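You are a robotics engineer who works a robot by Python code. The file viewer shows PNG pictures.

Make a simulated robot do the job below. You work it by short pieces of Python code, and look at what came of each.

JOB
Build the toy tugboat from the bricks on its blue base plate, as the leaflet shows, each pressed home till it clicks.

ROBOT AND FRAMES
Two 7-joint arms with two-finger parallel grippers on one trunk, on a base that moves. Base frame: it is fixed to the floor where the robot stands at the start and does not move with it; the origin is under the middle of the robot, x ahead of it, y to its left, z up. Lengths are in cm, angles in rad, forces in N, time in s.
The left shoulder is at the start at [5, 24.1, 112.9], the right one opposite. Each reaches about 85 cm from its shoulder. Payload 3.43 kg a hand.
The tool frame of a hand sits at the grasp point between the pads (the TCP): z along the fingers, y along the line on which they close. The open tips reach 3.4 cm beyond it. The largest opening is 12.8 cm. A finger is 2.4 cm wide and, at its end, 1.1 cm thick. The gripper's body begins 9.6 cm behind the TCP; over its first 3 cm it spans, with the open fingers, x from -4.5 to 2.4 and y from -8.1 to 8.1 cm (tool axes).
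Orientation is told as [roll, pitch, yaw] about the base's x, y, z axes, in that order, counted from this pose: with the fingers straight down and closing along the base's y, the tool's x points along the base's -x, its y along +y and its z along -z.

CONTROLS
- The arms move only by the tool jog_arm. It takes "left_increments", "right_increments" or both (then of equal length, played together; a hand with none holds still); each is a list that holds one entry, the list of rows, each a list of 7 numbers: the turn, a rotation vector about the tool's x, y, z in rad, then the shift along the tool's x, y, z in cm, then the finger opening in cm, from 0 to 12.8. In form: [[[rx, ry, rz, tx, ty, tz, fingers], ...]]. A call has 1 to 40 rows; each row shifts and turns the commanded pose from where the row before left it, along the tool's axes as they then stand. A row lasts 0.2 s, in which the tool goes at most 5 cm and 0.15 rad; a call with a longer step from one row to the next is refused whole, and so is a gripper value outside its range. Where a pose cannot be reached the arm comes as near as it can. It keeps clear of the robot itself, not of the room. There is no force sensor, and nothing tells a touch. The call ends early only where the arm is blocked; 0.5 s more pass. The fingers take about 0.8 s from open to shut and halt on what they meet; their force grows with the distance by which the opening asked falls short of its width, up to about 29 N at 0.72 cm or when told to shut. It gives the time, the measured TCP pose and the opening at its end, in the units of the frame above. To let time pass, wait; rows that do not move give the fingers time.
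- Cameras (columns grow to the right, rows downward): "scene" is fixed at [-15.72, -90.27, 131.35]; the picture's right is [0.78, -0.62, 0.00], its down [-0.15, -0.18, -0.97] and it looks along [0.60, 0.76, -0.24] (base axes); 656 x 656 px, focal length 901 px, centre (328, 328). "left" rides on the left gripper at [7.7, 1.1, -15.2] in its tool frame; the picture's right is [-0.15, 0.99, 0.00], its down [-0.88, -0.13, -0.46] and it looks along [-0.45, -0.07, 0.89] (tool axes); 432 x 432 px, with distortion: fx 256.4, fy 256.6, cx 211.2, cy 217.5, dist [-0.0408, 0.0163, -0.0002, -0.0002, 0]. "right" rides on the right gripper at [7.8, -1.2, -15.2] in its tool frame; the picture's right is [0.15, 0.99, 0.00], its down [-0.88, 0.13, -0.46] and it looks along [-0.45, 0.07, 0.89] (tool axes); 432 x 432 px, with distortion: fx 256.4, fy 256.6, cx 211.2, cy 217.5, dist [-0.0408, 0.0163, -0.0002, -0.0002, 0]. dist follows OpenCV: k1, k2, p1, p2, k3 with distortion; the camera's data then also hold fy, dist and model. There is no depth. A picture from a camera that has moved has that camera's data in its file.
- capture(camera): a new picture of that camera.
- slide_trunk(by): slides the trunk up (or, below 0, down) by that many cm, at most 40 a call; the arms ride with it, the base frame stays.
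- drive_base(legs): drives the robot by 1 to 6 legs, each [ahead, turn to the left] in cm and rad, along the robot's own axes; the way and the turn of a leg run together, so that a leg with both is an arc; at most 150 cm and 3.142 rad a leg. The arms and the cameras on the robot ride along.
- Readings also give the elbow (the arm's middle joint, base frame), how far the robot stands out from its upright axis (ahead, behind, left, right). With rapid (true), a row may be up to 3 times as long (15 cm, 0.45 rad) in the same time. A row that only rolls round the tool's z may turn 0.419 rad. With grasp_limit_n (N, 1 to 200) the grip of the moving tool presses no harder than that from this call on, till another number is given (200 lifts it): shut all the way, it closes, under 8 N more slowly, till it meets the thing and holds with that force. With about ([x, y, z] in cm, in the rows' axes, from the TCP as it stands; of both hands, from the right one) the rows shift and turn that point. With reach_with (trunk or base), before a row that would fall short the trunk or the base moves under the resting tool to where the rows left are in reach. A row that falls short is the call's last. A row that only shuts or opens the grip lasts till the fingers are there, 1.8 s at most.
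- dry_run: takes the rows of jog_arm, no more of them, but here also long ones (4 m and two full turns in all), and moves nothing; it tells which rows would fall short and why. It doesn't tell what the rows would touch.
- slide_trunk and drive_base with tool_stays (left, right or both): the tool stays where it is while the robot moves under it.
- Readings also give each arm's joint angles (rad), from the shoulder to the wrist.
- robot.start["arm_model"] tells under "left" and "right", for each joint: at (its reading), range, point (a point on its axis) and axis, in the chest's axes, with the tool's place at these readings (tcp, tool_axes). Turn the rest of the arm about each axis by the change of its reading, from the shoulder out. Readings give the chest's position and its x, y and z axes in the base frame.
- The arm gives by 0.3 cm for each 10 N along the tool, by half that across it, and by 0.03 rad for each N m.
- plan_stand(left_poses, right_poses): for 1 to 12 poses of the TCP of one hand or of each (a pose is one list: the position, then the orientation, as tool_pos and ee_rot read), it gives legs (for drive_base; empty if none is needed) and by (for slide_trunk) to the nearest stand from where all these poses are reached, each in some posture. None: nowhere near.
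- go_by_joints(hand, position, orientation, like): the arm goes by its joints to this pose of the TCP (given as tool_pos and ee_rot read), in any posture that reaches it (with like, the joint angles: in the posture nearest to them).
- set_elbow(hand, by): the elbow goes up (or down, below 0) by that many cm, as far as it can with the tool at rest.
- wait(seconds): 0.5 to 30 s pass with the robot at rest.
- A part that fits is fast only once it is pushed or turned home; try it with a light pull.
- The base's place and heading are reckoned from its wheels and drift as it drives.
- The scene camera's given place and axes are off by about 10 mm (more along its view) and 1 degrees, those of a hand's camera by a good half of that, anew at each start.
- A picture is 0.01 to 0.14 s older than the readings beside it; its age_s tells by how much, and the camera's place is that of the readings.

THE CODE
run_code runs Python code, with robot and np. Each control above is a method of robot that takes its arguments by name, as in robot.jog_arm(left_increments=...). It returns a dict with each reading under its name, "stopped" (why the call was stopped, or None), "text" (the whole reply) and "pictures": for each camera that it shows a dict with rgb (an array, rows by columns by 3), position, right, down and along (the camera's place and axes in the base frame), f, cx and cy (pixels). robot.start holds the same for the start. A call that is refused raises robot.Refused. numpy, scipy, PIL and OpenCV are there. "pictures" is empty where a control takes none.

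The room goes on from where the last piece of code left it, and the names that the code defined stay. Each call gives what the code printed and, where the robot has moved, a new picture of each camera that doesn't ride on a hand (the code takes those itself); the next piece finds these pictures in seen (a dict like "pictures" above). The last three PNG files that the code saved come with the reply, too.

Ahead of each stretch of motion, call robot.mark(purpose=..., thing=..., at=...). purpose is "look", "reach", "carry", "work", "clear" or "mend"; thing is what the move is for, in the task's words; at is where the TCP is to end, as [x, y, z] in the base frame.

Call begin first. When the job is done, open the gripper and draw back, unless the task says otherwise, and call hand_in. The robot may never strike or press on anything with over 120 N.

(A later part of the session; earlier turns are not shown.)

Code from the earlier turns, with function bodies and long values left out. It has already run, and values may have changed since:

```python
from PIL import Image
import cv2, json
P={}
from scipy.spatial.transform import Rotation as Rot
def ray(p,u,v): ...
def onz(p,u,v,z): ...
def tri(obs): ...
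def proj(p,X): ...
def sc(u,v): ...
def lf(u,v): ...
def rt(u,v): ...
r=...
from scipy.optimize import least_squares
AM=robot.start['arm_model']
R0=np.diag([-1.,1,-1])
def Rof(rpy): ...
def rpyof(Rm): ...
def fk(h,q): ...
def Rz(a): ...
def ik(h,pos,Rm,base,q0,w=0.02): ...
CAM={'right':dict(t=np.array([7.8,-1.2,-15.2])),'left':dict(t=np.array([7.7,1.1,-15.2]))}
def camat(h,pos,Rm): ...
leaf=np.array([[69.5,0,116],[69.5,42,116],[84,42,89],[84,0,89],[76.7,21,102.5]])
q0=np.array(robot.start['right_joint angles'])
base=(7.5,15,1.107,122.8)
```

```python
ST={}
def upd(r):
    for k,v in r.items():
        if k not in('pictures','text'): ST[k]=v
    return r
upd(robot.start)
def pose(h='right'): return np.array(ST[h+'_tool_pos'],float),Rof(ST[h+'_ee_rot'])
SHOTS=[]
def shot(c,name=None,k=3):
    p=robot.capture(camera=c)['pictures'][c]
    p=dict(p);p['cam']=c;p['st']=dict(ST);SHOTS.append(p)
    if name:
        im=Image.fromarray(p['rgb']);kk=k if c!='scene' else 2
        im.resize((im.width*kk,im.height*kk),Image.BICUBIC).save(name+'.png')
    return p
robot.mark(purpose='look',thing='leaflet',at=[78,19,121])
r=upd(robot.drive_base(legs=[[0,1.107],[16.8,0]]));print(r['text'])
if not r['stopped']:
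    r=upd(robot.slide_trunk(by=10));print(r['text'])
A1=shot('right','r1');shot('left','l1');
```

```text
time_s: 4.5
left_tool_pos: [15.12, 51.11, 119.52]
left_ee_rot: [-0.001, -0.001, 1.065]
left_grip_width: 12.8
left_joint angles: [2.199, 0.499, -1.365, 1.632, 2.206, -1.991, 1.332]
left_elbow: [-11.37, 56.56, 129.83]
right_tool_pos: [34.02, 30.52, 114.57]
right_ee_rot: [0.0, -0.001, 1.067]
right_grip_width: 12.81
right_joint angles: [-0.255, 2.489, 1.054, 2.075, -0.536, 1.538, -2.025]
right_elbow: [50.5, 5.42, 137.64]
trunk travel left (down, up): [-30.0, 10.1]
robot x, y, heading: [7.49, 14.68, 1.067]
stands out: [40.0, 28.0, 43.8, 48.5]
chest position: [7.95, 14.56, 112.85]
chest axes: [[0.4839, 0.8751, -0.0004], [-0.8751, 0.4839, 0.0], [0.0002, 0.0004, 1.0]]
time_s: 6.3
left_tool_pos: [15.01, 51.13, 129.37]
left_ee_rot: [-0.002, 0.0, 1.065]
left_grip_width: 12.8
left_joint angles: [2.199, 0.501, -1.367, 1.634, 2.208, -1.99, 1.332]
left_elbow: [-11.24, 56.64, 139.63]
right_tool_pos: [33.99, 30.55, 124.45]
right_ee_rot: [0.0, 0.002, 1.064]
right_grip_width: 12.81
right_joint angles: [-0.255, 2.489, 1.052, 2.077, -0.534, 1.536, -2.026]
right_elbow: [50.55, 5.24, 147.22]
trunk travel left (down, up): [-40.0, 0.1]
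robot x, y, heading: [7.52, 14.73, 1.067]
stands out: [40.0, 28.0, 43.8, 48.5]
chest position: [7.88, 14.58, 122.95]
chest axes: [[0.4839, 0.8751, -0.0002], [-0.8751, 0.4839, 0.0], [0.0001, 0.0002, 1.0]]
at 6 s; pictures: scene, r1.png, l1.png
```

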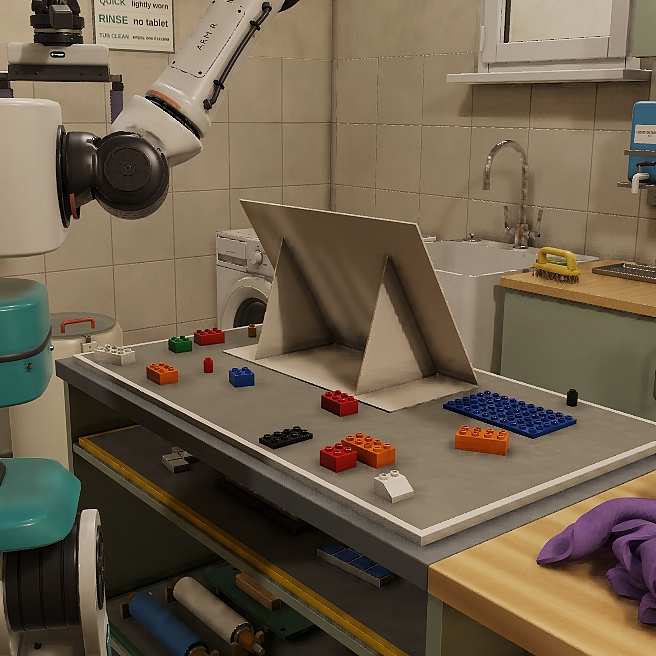

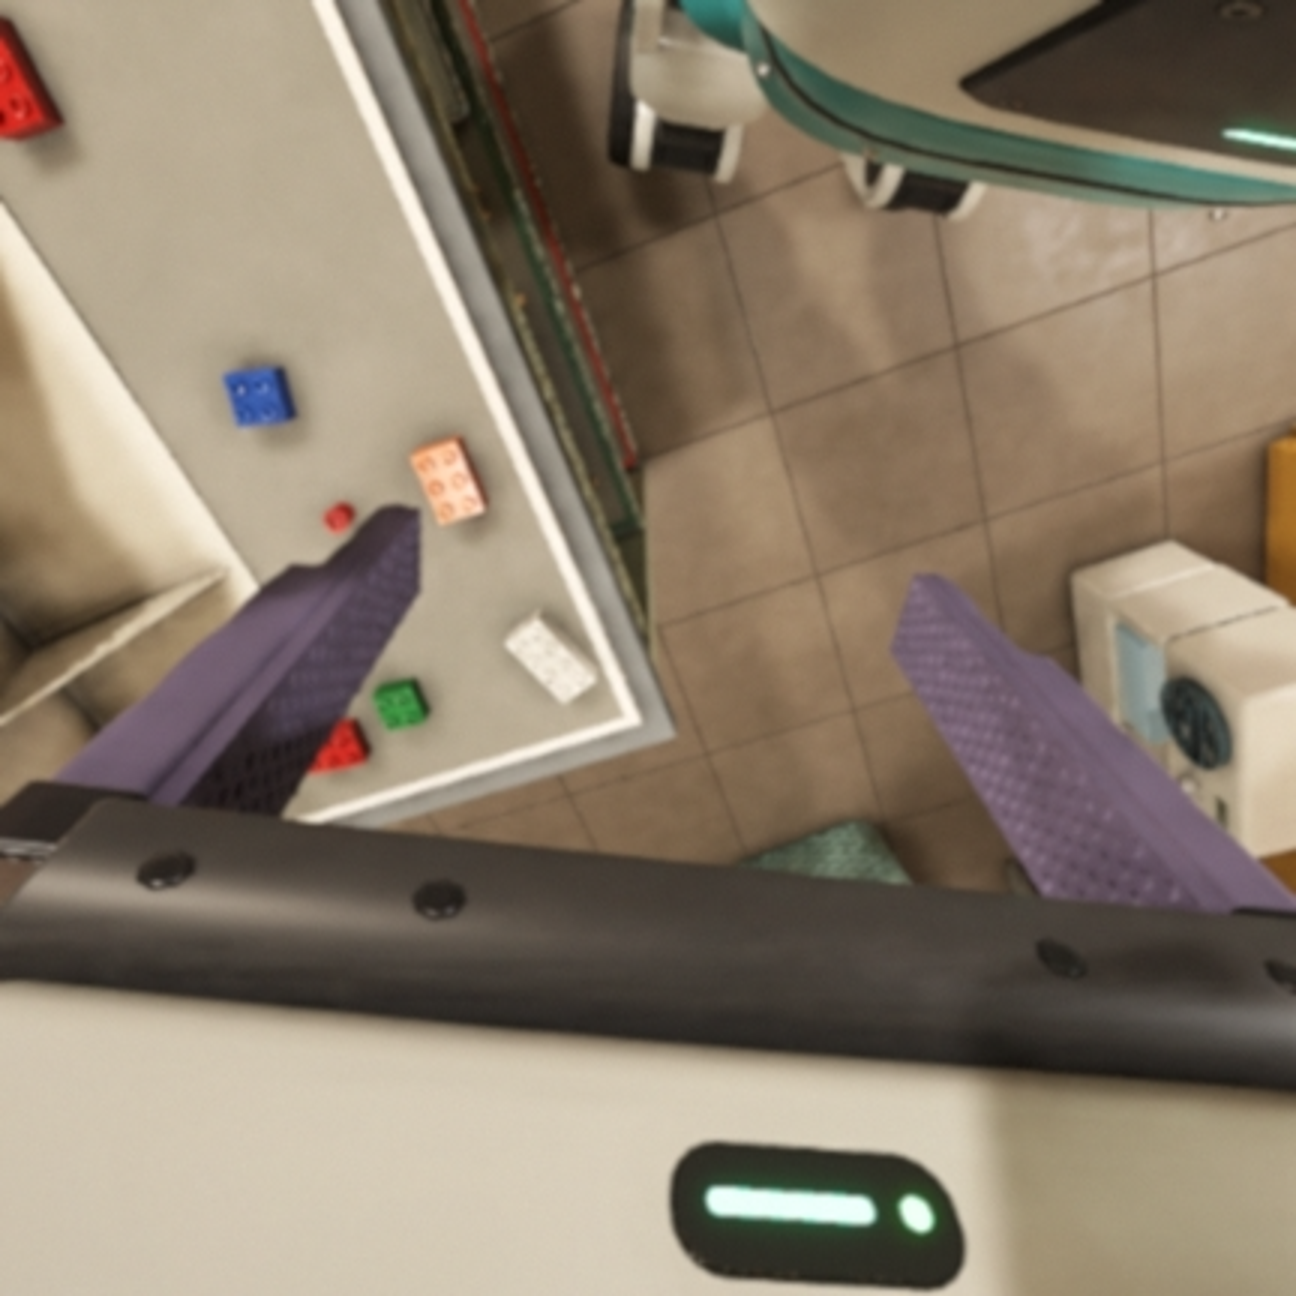

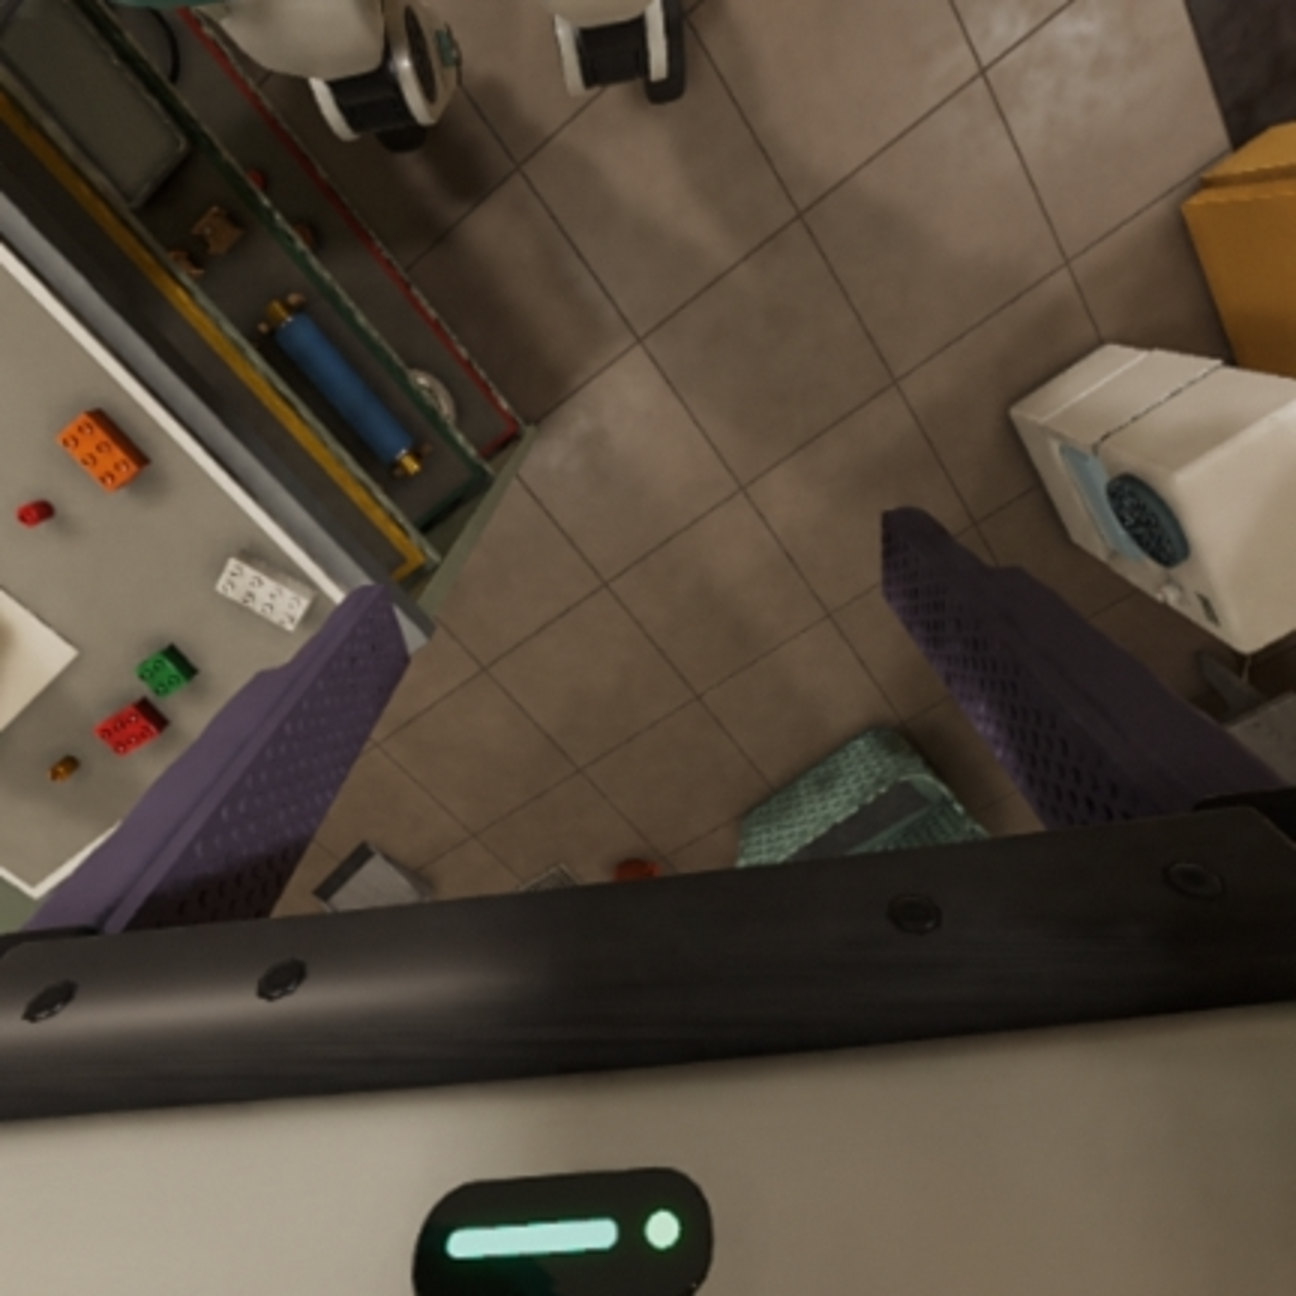

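```python
from scipy.spatial.transform import Slerp
from scipy.interpolate import PchipInterpolator
L1=SHOTS[-1]
def px3(p,u,v): return (p,u/3-.33,v/3-.33)
print('stand fl',onz(*px3(L1,78,652),88.5))
print('green',tri([px3(L1,160,675),px3(A1,398,706)]),tri([px3(L1,160,675),px3(A1,398,706),lf(1218,679)]))
print('tray fl',onz(*px3(A1,640,722),89.3),'tray bl',onz(*px3(L1,33,897),89.3))
print('or23',tri([px3(L1,95,452),px3(A1,446,483)]))
def mkrows(h,wps,grip,step=4.0,rot=0.13,start=None,ease=True):
    """wps: list of (pos,R[,grip]); smooth path through them"""
    p0,Ra=start if start else pose(h)
    g0=GR[h]
    ps=[p0]+[np.array(w[0],float) for w in wps];Rs=[Ra]+[w[1] for w in wps]
    gs=[g0]+[(w[2] if len(w)>2 else grip) for w in wps]
    T=[0]
    for i in range(1,len(ps)):
        st=wps[i-1][3] if len(wps[i-1])>3 else step
        T.append(T[-1]+max(np.linalg.norm(ps[i]-ps[i-1])/st,Rot.from_matrix(Rs[i-1].T@Rs[i]).magnitude()/rot,0.5))
    T=np.array(T);ps=np.array(ps)
    if len(ps)>2: f=PchipInterpolator(T,ps)
    else: f=lambda t: ps[0]+(ps[1]-ps[0])*t/T[1]
    sl=Slerp(T,Rot.from_matrix(Rs))
    n=max(1,int(np.ceil(T[-1])))
    while True:
        ts=np.linspace(0,T[-1],n+1)[1:]
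        rows=[];pp,RR=p0,Ra;ok=True
        for t in ts:
            p=f(t);Rm=sl(min(t,T[-1])).as_matrix()
            rv=Rot.from_matrix(RR.T@Rm).as_rotvec();d=RR.T@(p-pp)
            if np.linalg.norm(d)>4.95 or np.linalg.norm(rv)>0.148: ok=False
            rows.append([*map(float,rv),*map(float,d),float(np.clip(np.interp(t,T,gs),0,12.8))]);pp,RR=p,Rm
        if ok: return rows
        n+=1
GR={'right':12.8,'left':12.8}
def dry(h,rows): 
    return robot.dry_run(**{h+'_increments':[rows]})['text']
def jog(h,rows,**kw):
    for i in range(0,len(rows),40):
        r=upd(robot.jog_arm(**{h+'_increments':[rows[i:i+40]]},**kw))
        GR[h]=rows[i:i+40][-1][6]
        if r['stopped']: print('STOPPED',r['stopped']);break
    print('t',ST['time_s'],ST[h+'_tool_pos'],ST[h+'_ee_rot'],'grip',ST[h+'_grip_width'],'elb',ST[h+'_elbow'],'q',ST[h+'_joint angles'])
    return r
def Ry(a): return Rot.from_euler('y',a).as_matrix()
def Rx(a): return Rot.from_euler('x',a).as_matrix()
for dz in [-.15,0,.15,.25]:
    Rl=Ry(0.3)@Rof([0,0,np.pi])@Rz(dz)
    print(dz,proj(camat('right',(78,19,121),Rl),leaf).round().tolist())
Rl=Ry(0.28)@Rof([0,0,np.pi])@Rz(-.15)
rows=mkrows('right',[((66,22,126),Rof([0,0,2.6])),((78,20,121),Rl)],12.8)
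print(len(rows),dry('right',rows))
```

```text
stand fl [64.64 39.46 88.5 ]
green (array([58.57, 44.79, 90.43]), [0.49, 0.49]) (array([56.18, 44.5 , 93.35]), [0.58, 1.36, 0.98])
tray fl [41.88 52.73 89.3 ] tray bl [91.38 52.84 89.3 ]
or23 (array([47.29, 30.8 , 90.81]), [0.39, 0.39])
-0.15 [[353.0, 281.0], [-43.0, 178.0], [80.0, -26.0], [359.0, 80.0], [207.0, 116.0]]
0 [[373.0, 263.0], [-24.0, 212.0], [63.0, 2.0], [354.0, 55.0], [201.0, 117.0]]
0.15 [[392.0, 242.0], [-4.0, 242.0], [52.0, 31.0], [345.0, 31.0], [196.0, 120.0]]
0.25 [[403.0, 226.0], [11.0, 259.0], [47.0, 51.0], [337.0, 15.0], [193.0, 121.0]]
18 right hand would fall short: row 6, 7, 8, 9, 10, 11, 12, 13, 14, 15, 16, 17, 18 (row 6: joint 6, 7 at its end (1 is at the shoulder); short by 0.4 cm and 0.017 rad; another posture of the arm reaches the last pose; with reach_with the robot looks for a place from which the rows are in reach)
at 6 s; pictures: scene
```

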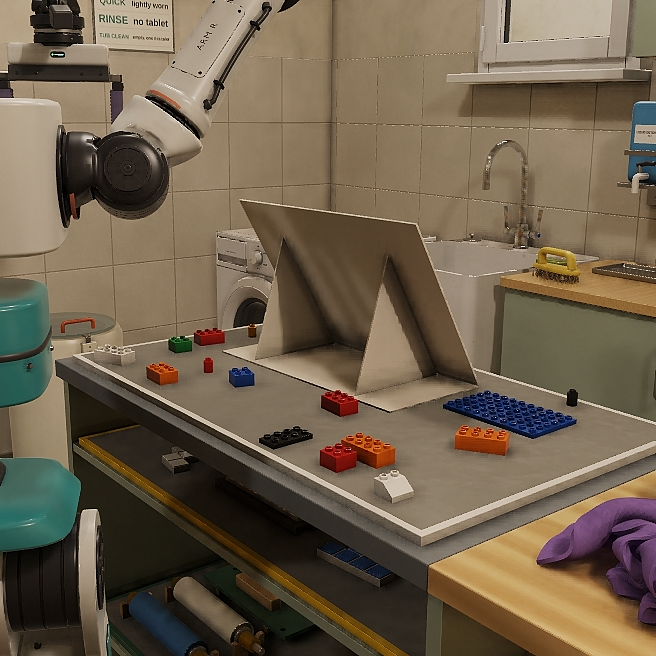

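```python
Rl=Ry(0.26)@Rof([0,0,np.pi])@Rz(.1)
rows=mkrows('right',[((50,27,125.5),Rof([0,0,-0.6])),((68,22,125),Rof([0,0,-2.3])),((78,19,120.5),Rl)],12.8,rot=.145)
print(len(rows),dry('right',rows))
print(proj(camat('right',(78,19,120.5),Rl),leaf).round().tolist())
```

```text
30 every row is in reach
[[389.0, 257.0], [-15.0, 240.0], [57.0, 33.0], [346.0, 49.0], [197.0, 126.0]]
at 6 s; pictures: scene
```

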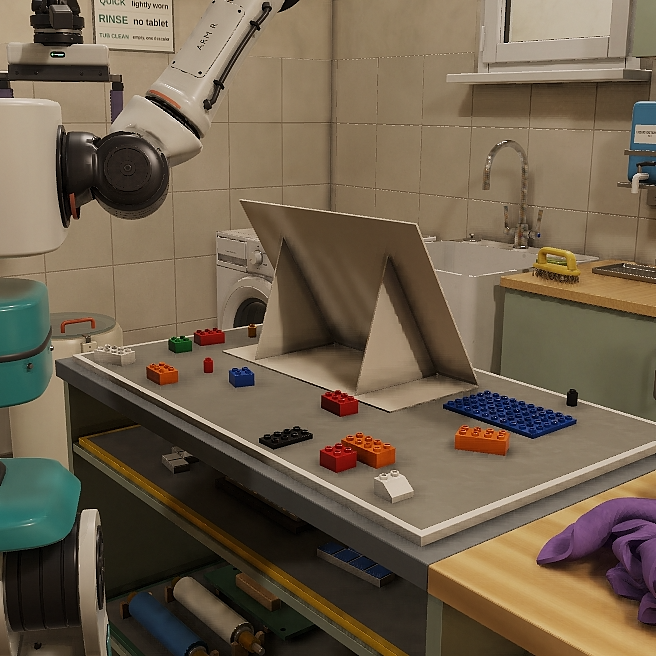

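```python
robot.mark(purpose='look',thing='leaflet',at=[78,19,120.5])
jog('right',rows)
B1=shot('right','r2')
```

```text
t 12.7 [78.14, 19.05, 120.69] [0.027, -0.262, 3.036] grip 12.81 elb [56.97, 6.29, 140.22] q [-0.487, 2.318, -0.079, 0.791, -0.531, 1.855, 0.602]
at 13 s; pictures: scene, r2.png
```

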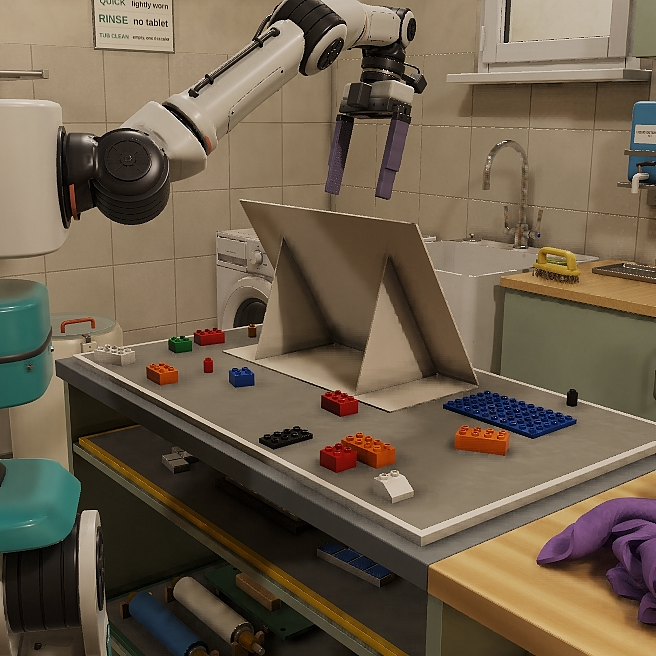

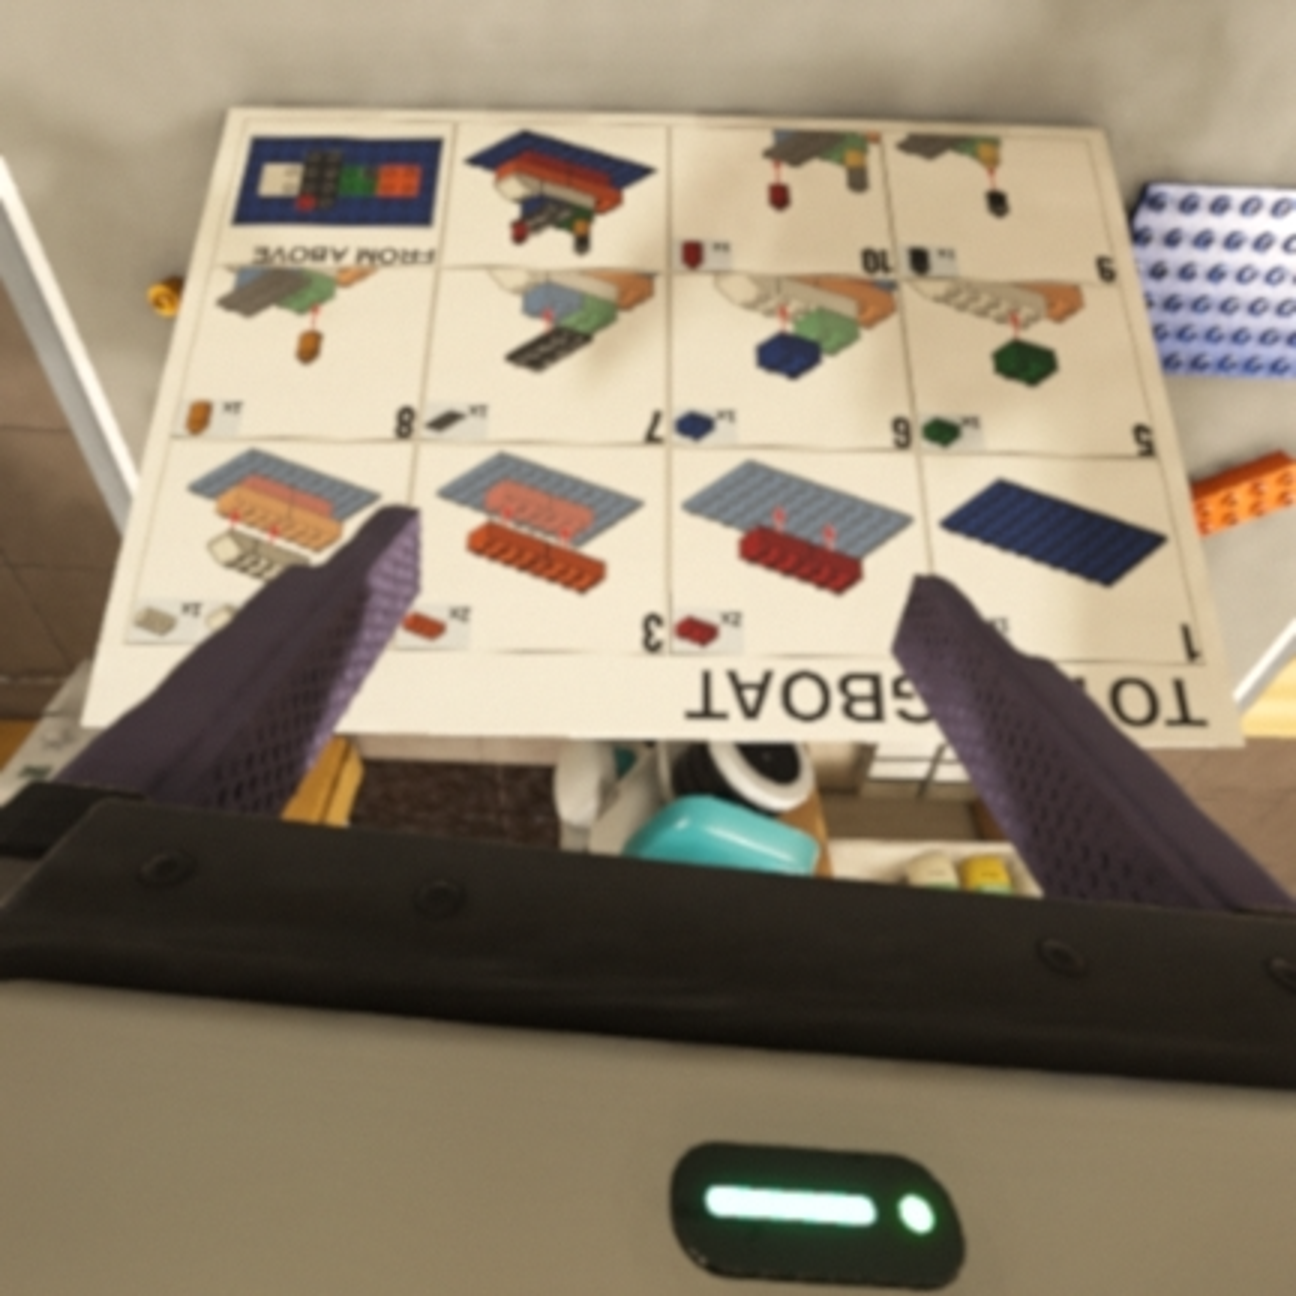

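```python
def avg(c,n=8):
    ps=[robot.capture(camera=c)['pictures'][c] for i in range(n)]
    p=dict(ps[-1]);p['rgbf']=np.mean([q['rgb'].astype(float) for q in ps],0);p['rgb']=p['rgbf'].round().astype(np.uint8);p['cam']=c;p['st']=dict(ST)
    SHOTS.append(p);return p
B1=avg('right',16)
def wiener(img,sig,nsr):
    pad=16;im=np.pad(img,((pad,pad),(pad,pad),(0,0)),'reflect')
    fy=np.fft.fftfreq(im.shape[0])[:,None];fx=np.fft.fftfreq(im.shape[1])[None]
    H=np.exp(-2*np.pi**2*sig**2*(fx**2+fy**2));G=H/(H*H+nsr)*(1+nsr)
    return np.real(np.fft.ifft2(np.fft.fft2(im,axes=(0,1))*G[...,None],axes=(0,1)))[pad:-pad,pad:-pad]
K=np.array([[256.4,0,211.2],[0,256.6,217.5],[0,0,1.]]);DI=np.array(B1['dist'])
def rectify(img,corners,W=2100,H=1485):
    und=cv2.undistortPoints(np.array(corners,float)[:,None],K,DI)[:,0]
    Hm=cv2.getPerspectiveTransform(np.float32([[0,0],[W,0],[W,H],[0,H]]),np.float32(und))
    g=np.stack(np.meshgrid(np.arange(W),np.arange(H)),-1).reshape(-1,1,2).astype(np.float64)
    n=cv2.perspectiveTransform(g,Hm)[:,0];r2=(n**2).sum(1,keepdims=True);n=n*(1+DI[0]*r2+DI[1]*r2*r2)
    m=(n*[256.4,256.6]+[211.2,217.5]).reshape(H,W,2).astype(np.float32)
    return np.clip(cv2.remap(img.astype(np.float32),m[...,0],m[...,1],cv2.INTER_LANCZOS4),0,255).astype(np.uint8)
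cn=np.array([[1243,745],[80,725],[229,107],[1102,119]])/3-.33
D=wiener(B1['rgbf'],1.0,0.004)
LF=rectify(D,cn)
Image.fromarray(LF).resize((1500,1060),Image.LANCZOS).save('a.png')
Image.fromarray(LF[180:1480,500:1600]).save('b.png')
Image.fromarray(LF[600:1480,1020:2100]).resize((1350,1100),Image.LANCZOS).save('c.png')
print(ST['time_s'],robot.capture(camera='right').get('time_s'))
```

```text
12.7 None
at 13 s; pictures: a.png, b.png, c.png
```

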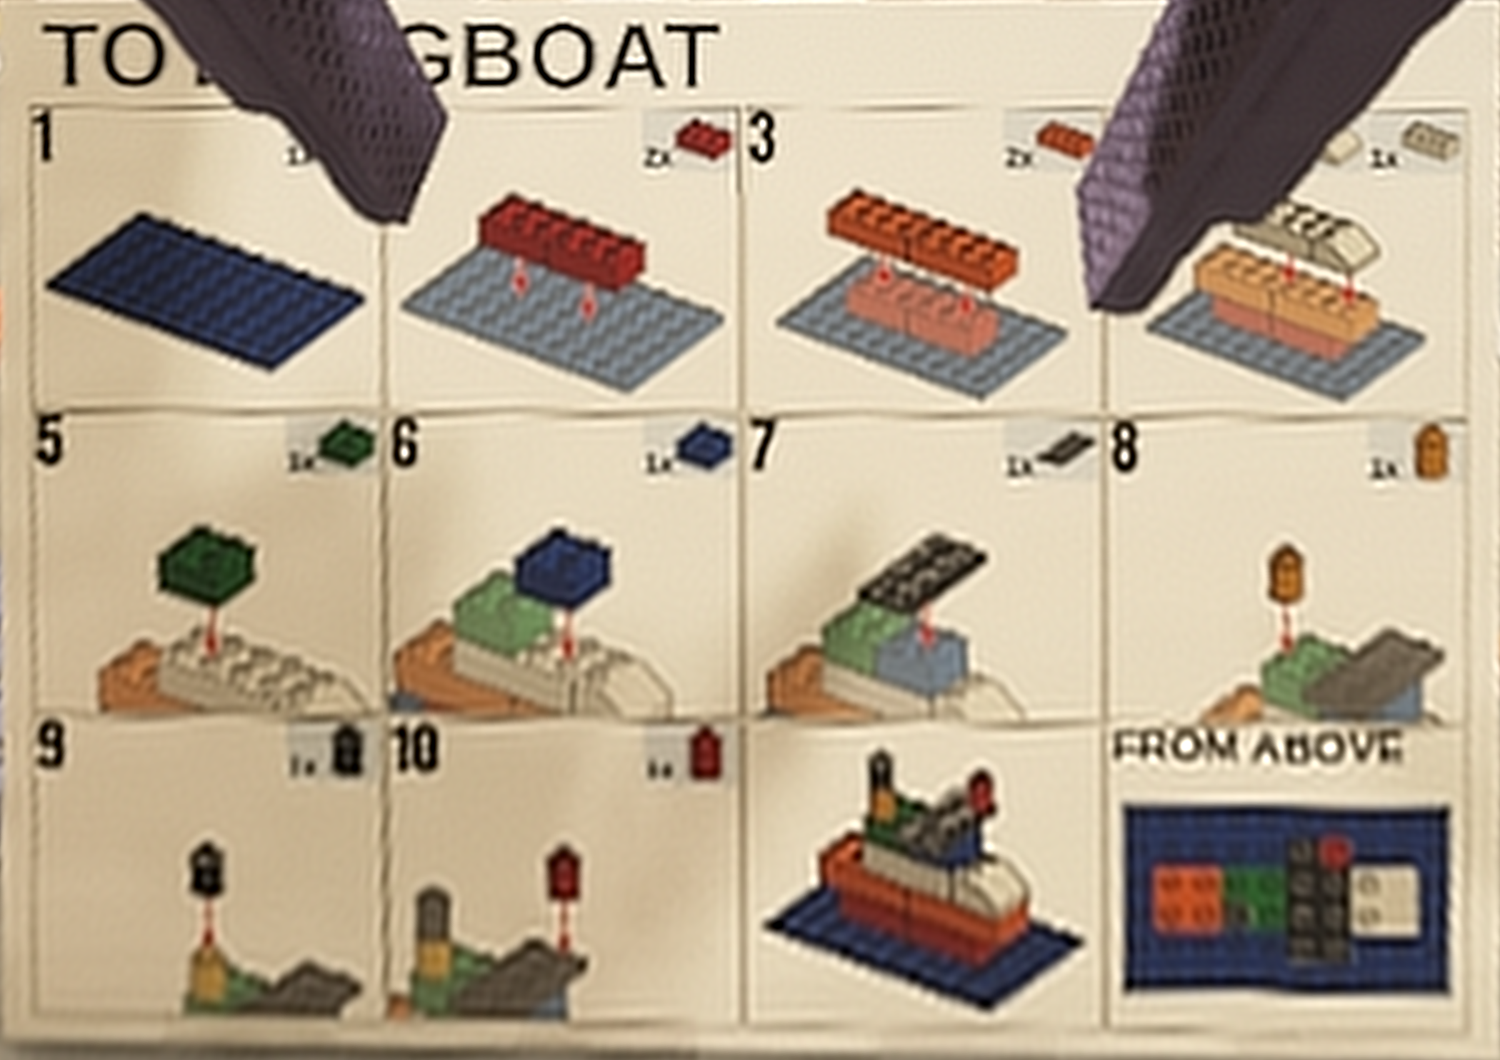

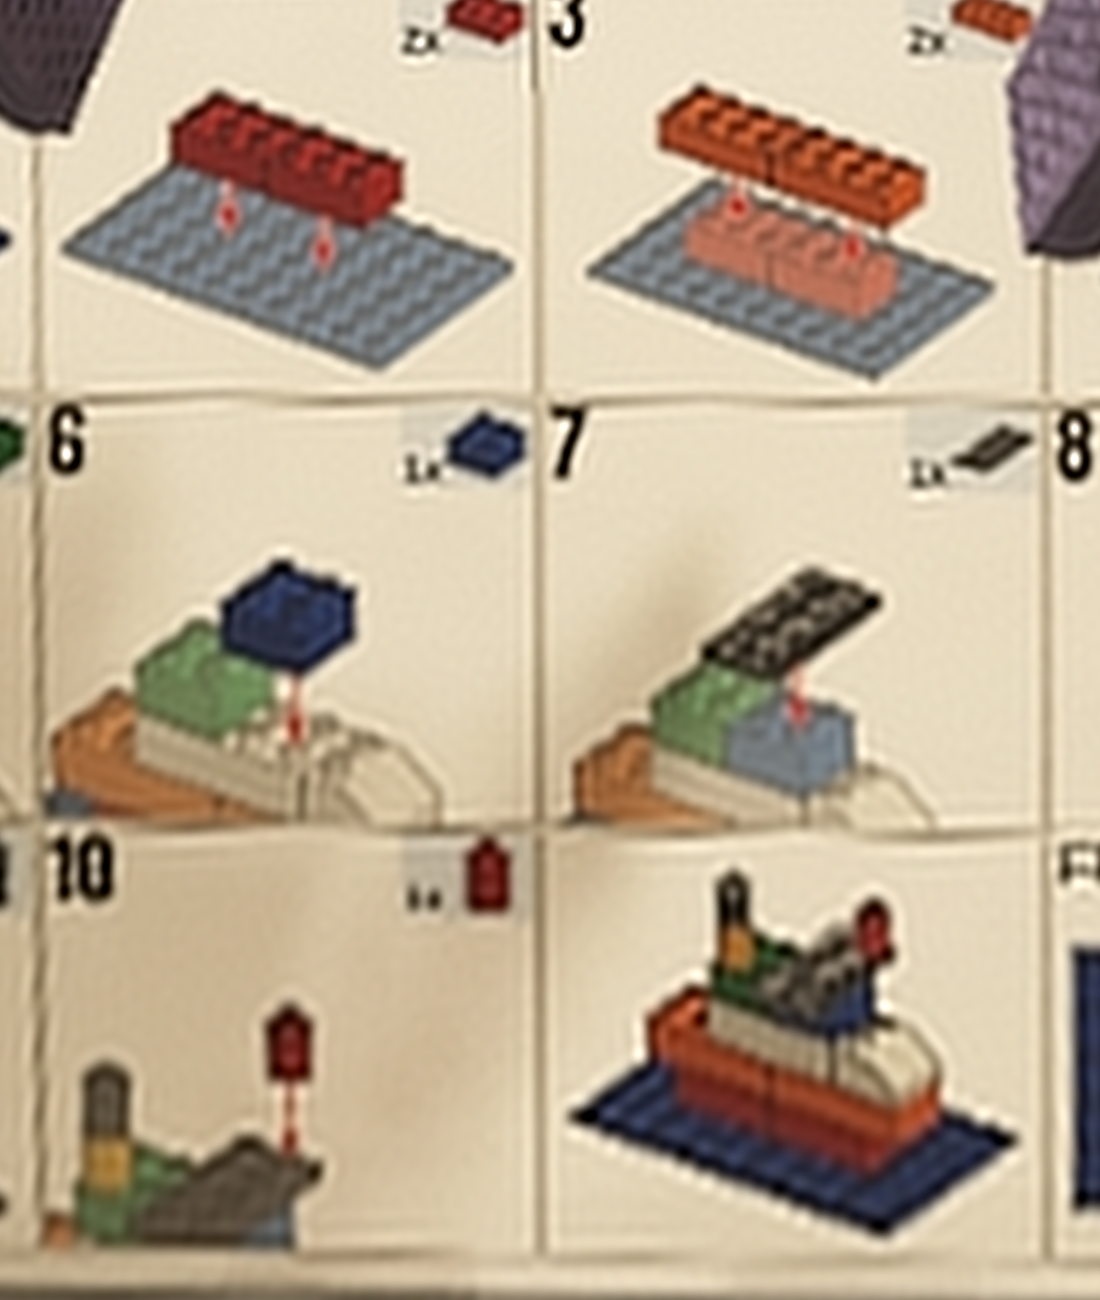

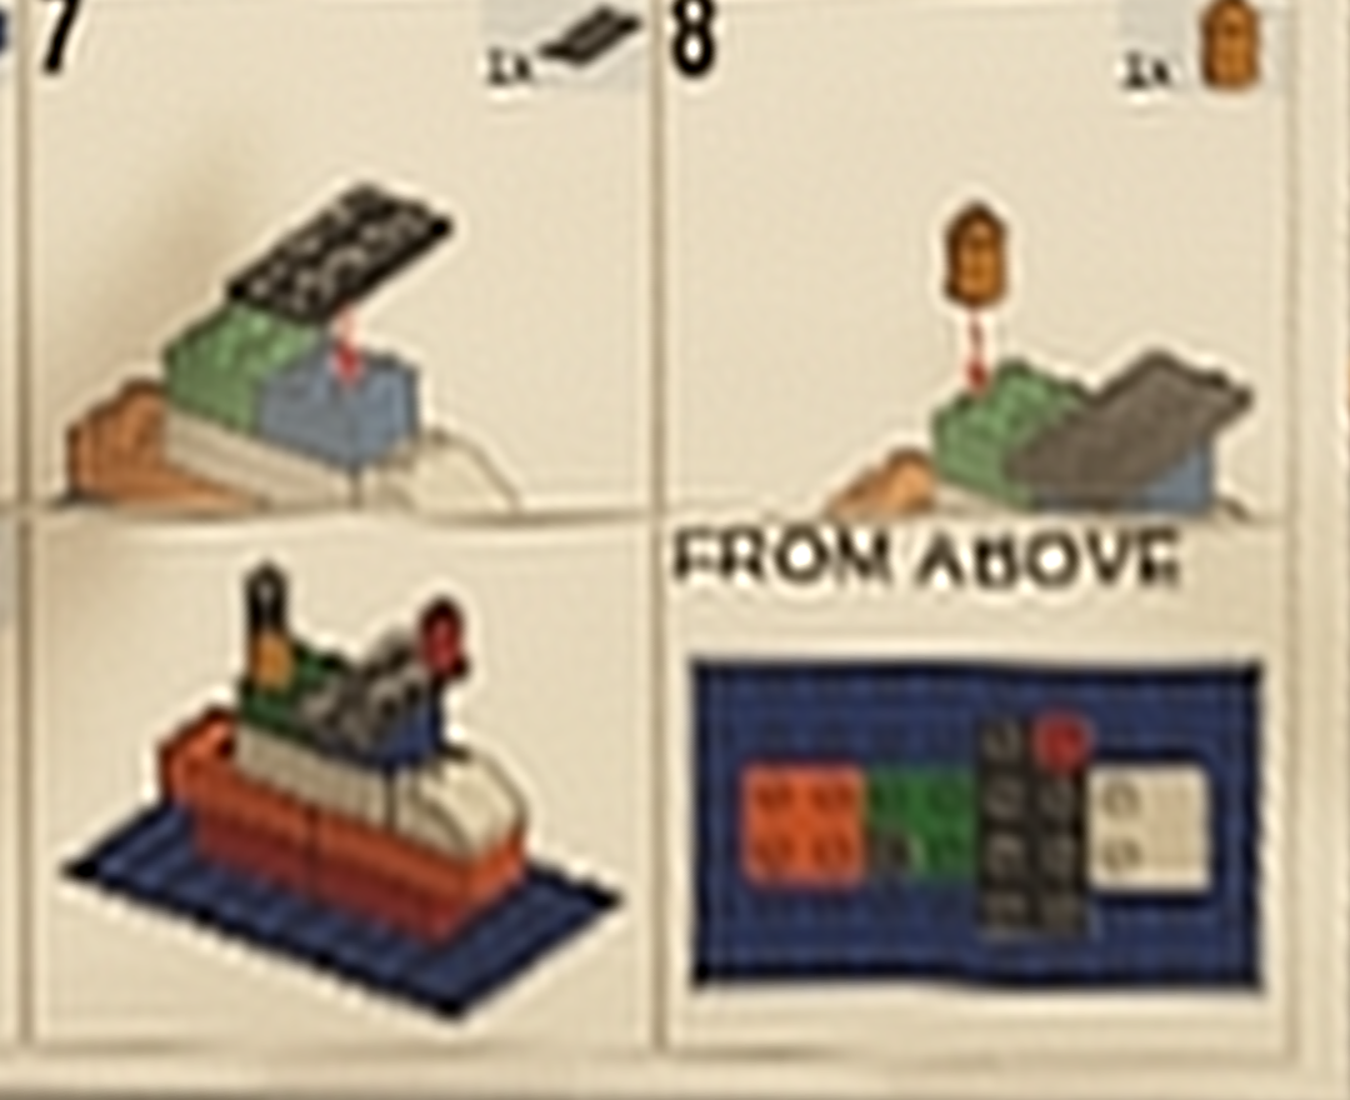

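```python
S2=avg('scene',8)
def crop(p,box,k,name,grid=10,dec=None,marks=None,gain=1):
    img=p.get('rgbf',p['rgb'].astype(float))
    if dec: img=wiener(img,*dec)
    if gain!=1: img=255*(np.clip(img,0,255)/255)**(1/gain)
    x0,y0,x1,y1=box
    M=np.float32([[k,0,-(x0)*k],[0,k,-(y0)*k]])
    out=cv2.warpAffine(img.astype(np.float32),M,(int((x1-x0)*k),int((y1-y0)*k)),flags=cv2.INTER_CUBIC)
    out=np.ascontiguousarray(np.clip(out,0,255).astype(np.uint8))
    if marks is not None:
        for m in marks:
            m=(np.array(m)-[x0,y0])*k
            if m.ndim==1: cv2.circle(out,tuple((m*16).astype(int)),32,(0,255,0),-1,cv2.LINE_AA,4)
            else: cv2.polylines(out,[(m*16).astype(np.int32)],False,(0,255,255),1,cv2.LINE_AA,4)
    if name: Image.fromarray(out).save(name+'.png')
    return out
crop(S2,(200,100,500,430),4,'a')
crop(S2,(400,340,656,560),5,'b')
crop(S2,(50,300,290,420),6,'c');
```

```text
at 13 s; pictures: a.png, b.png, c.png
```

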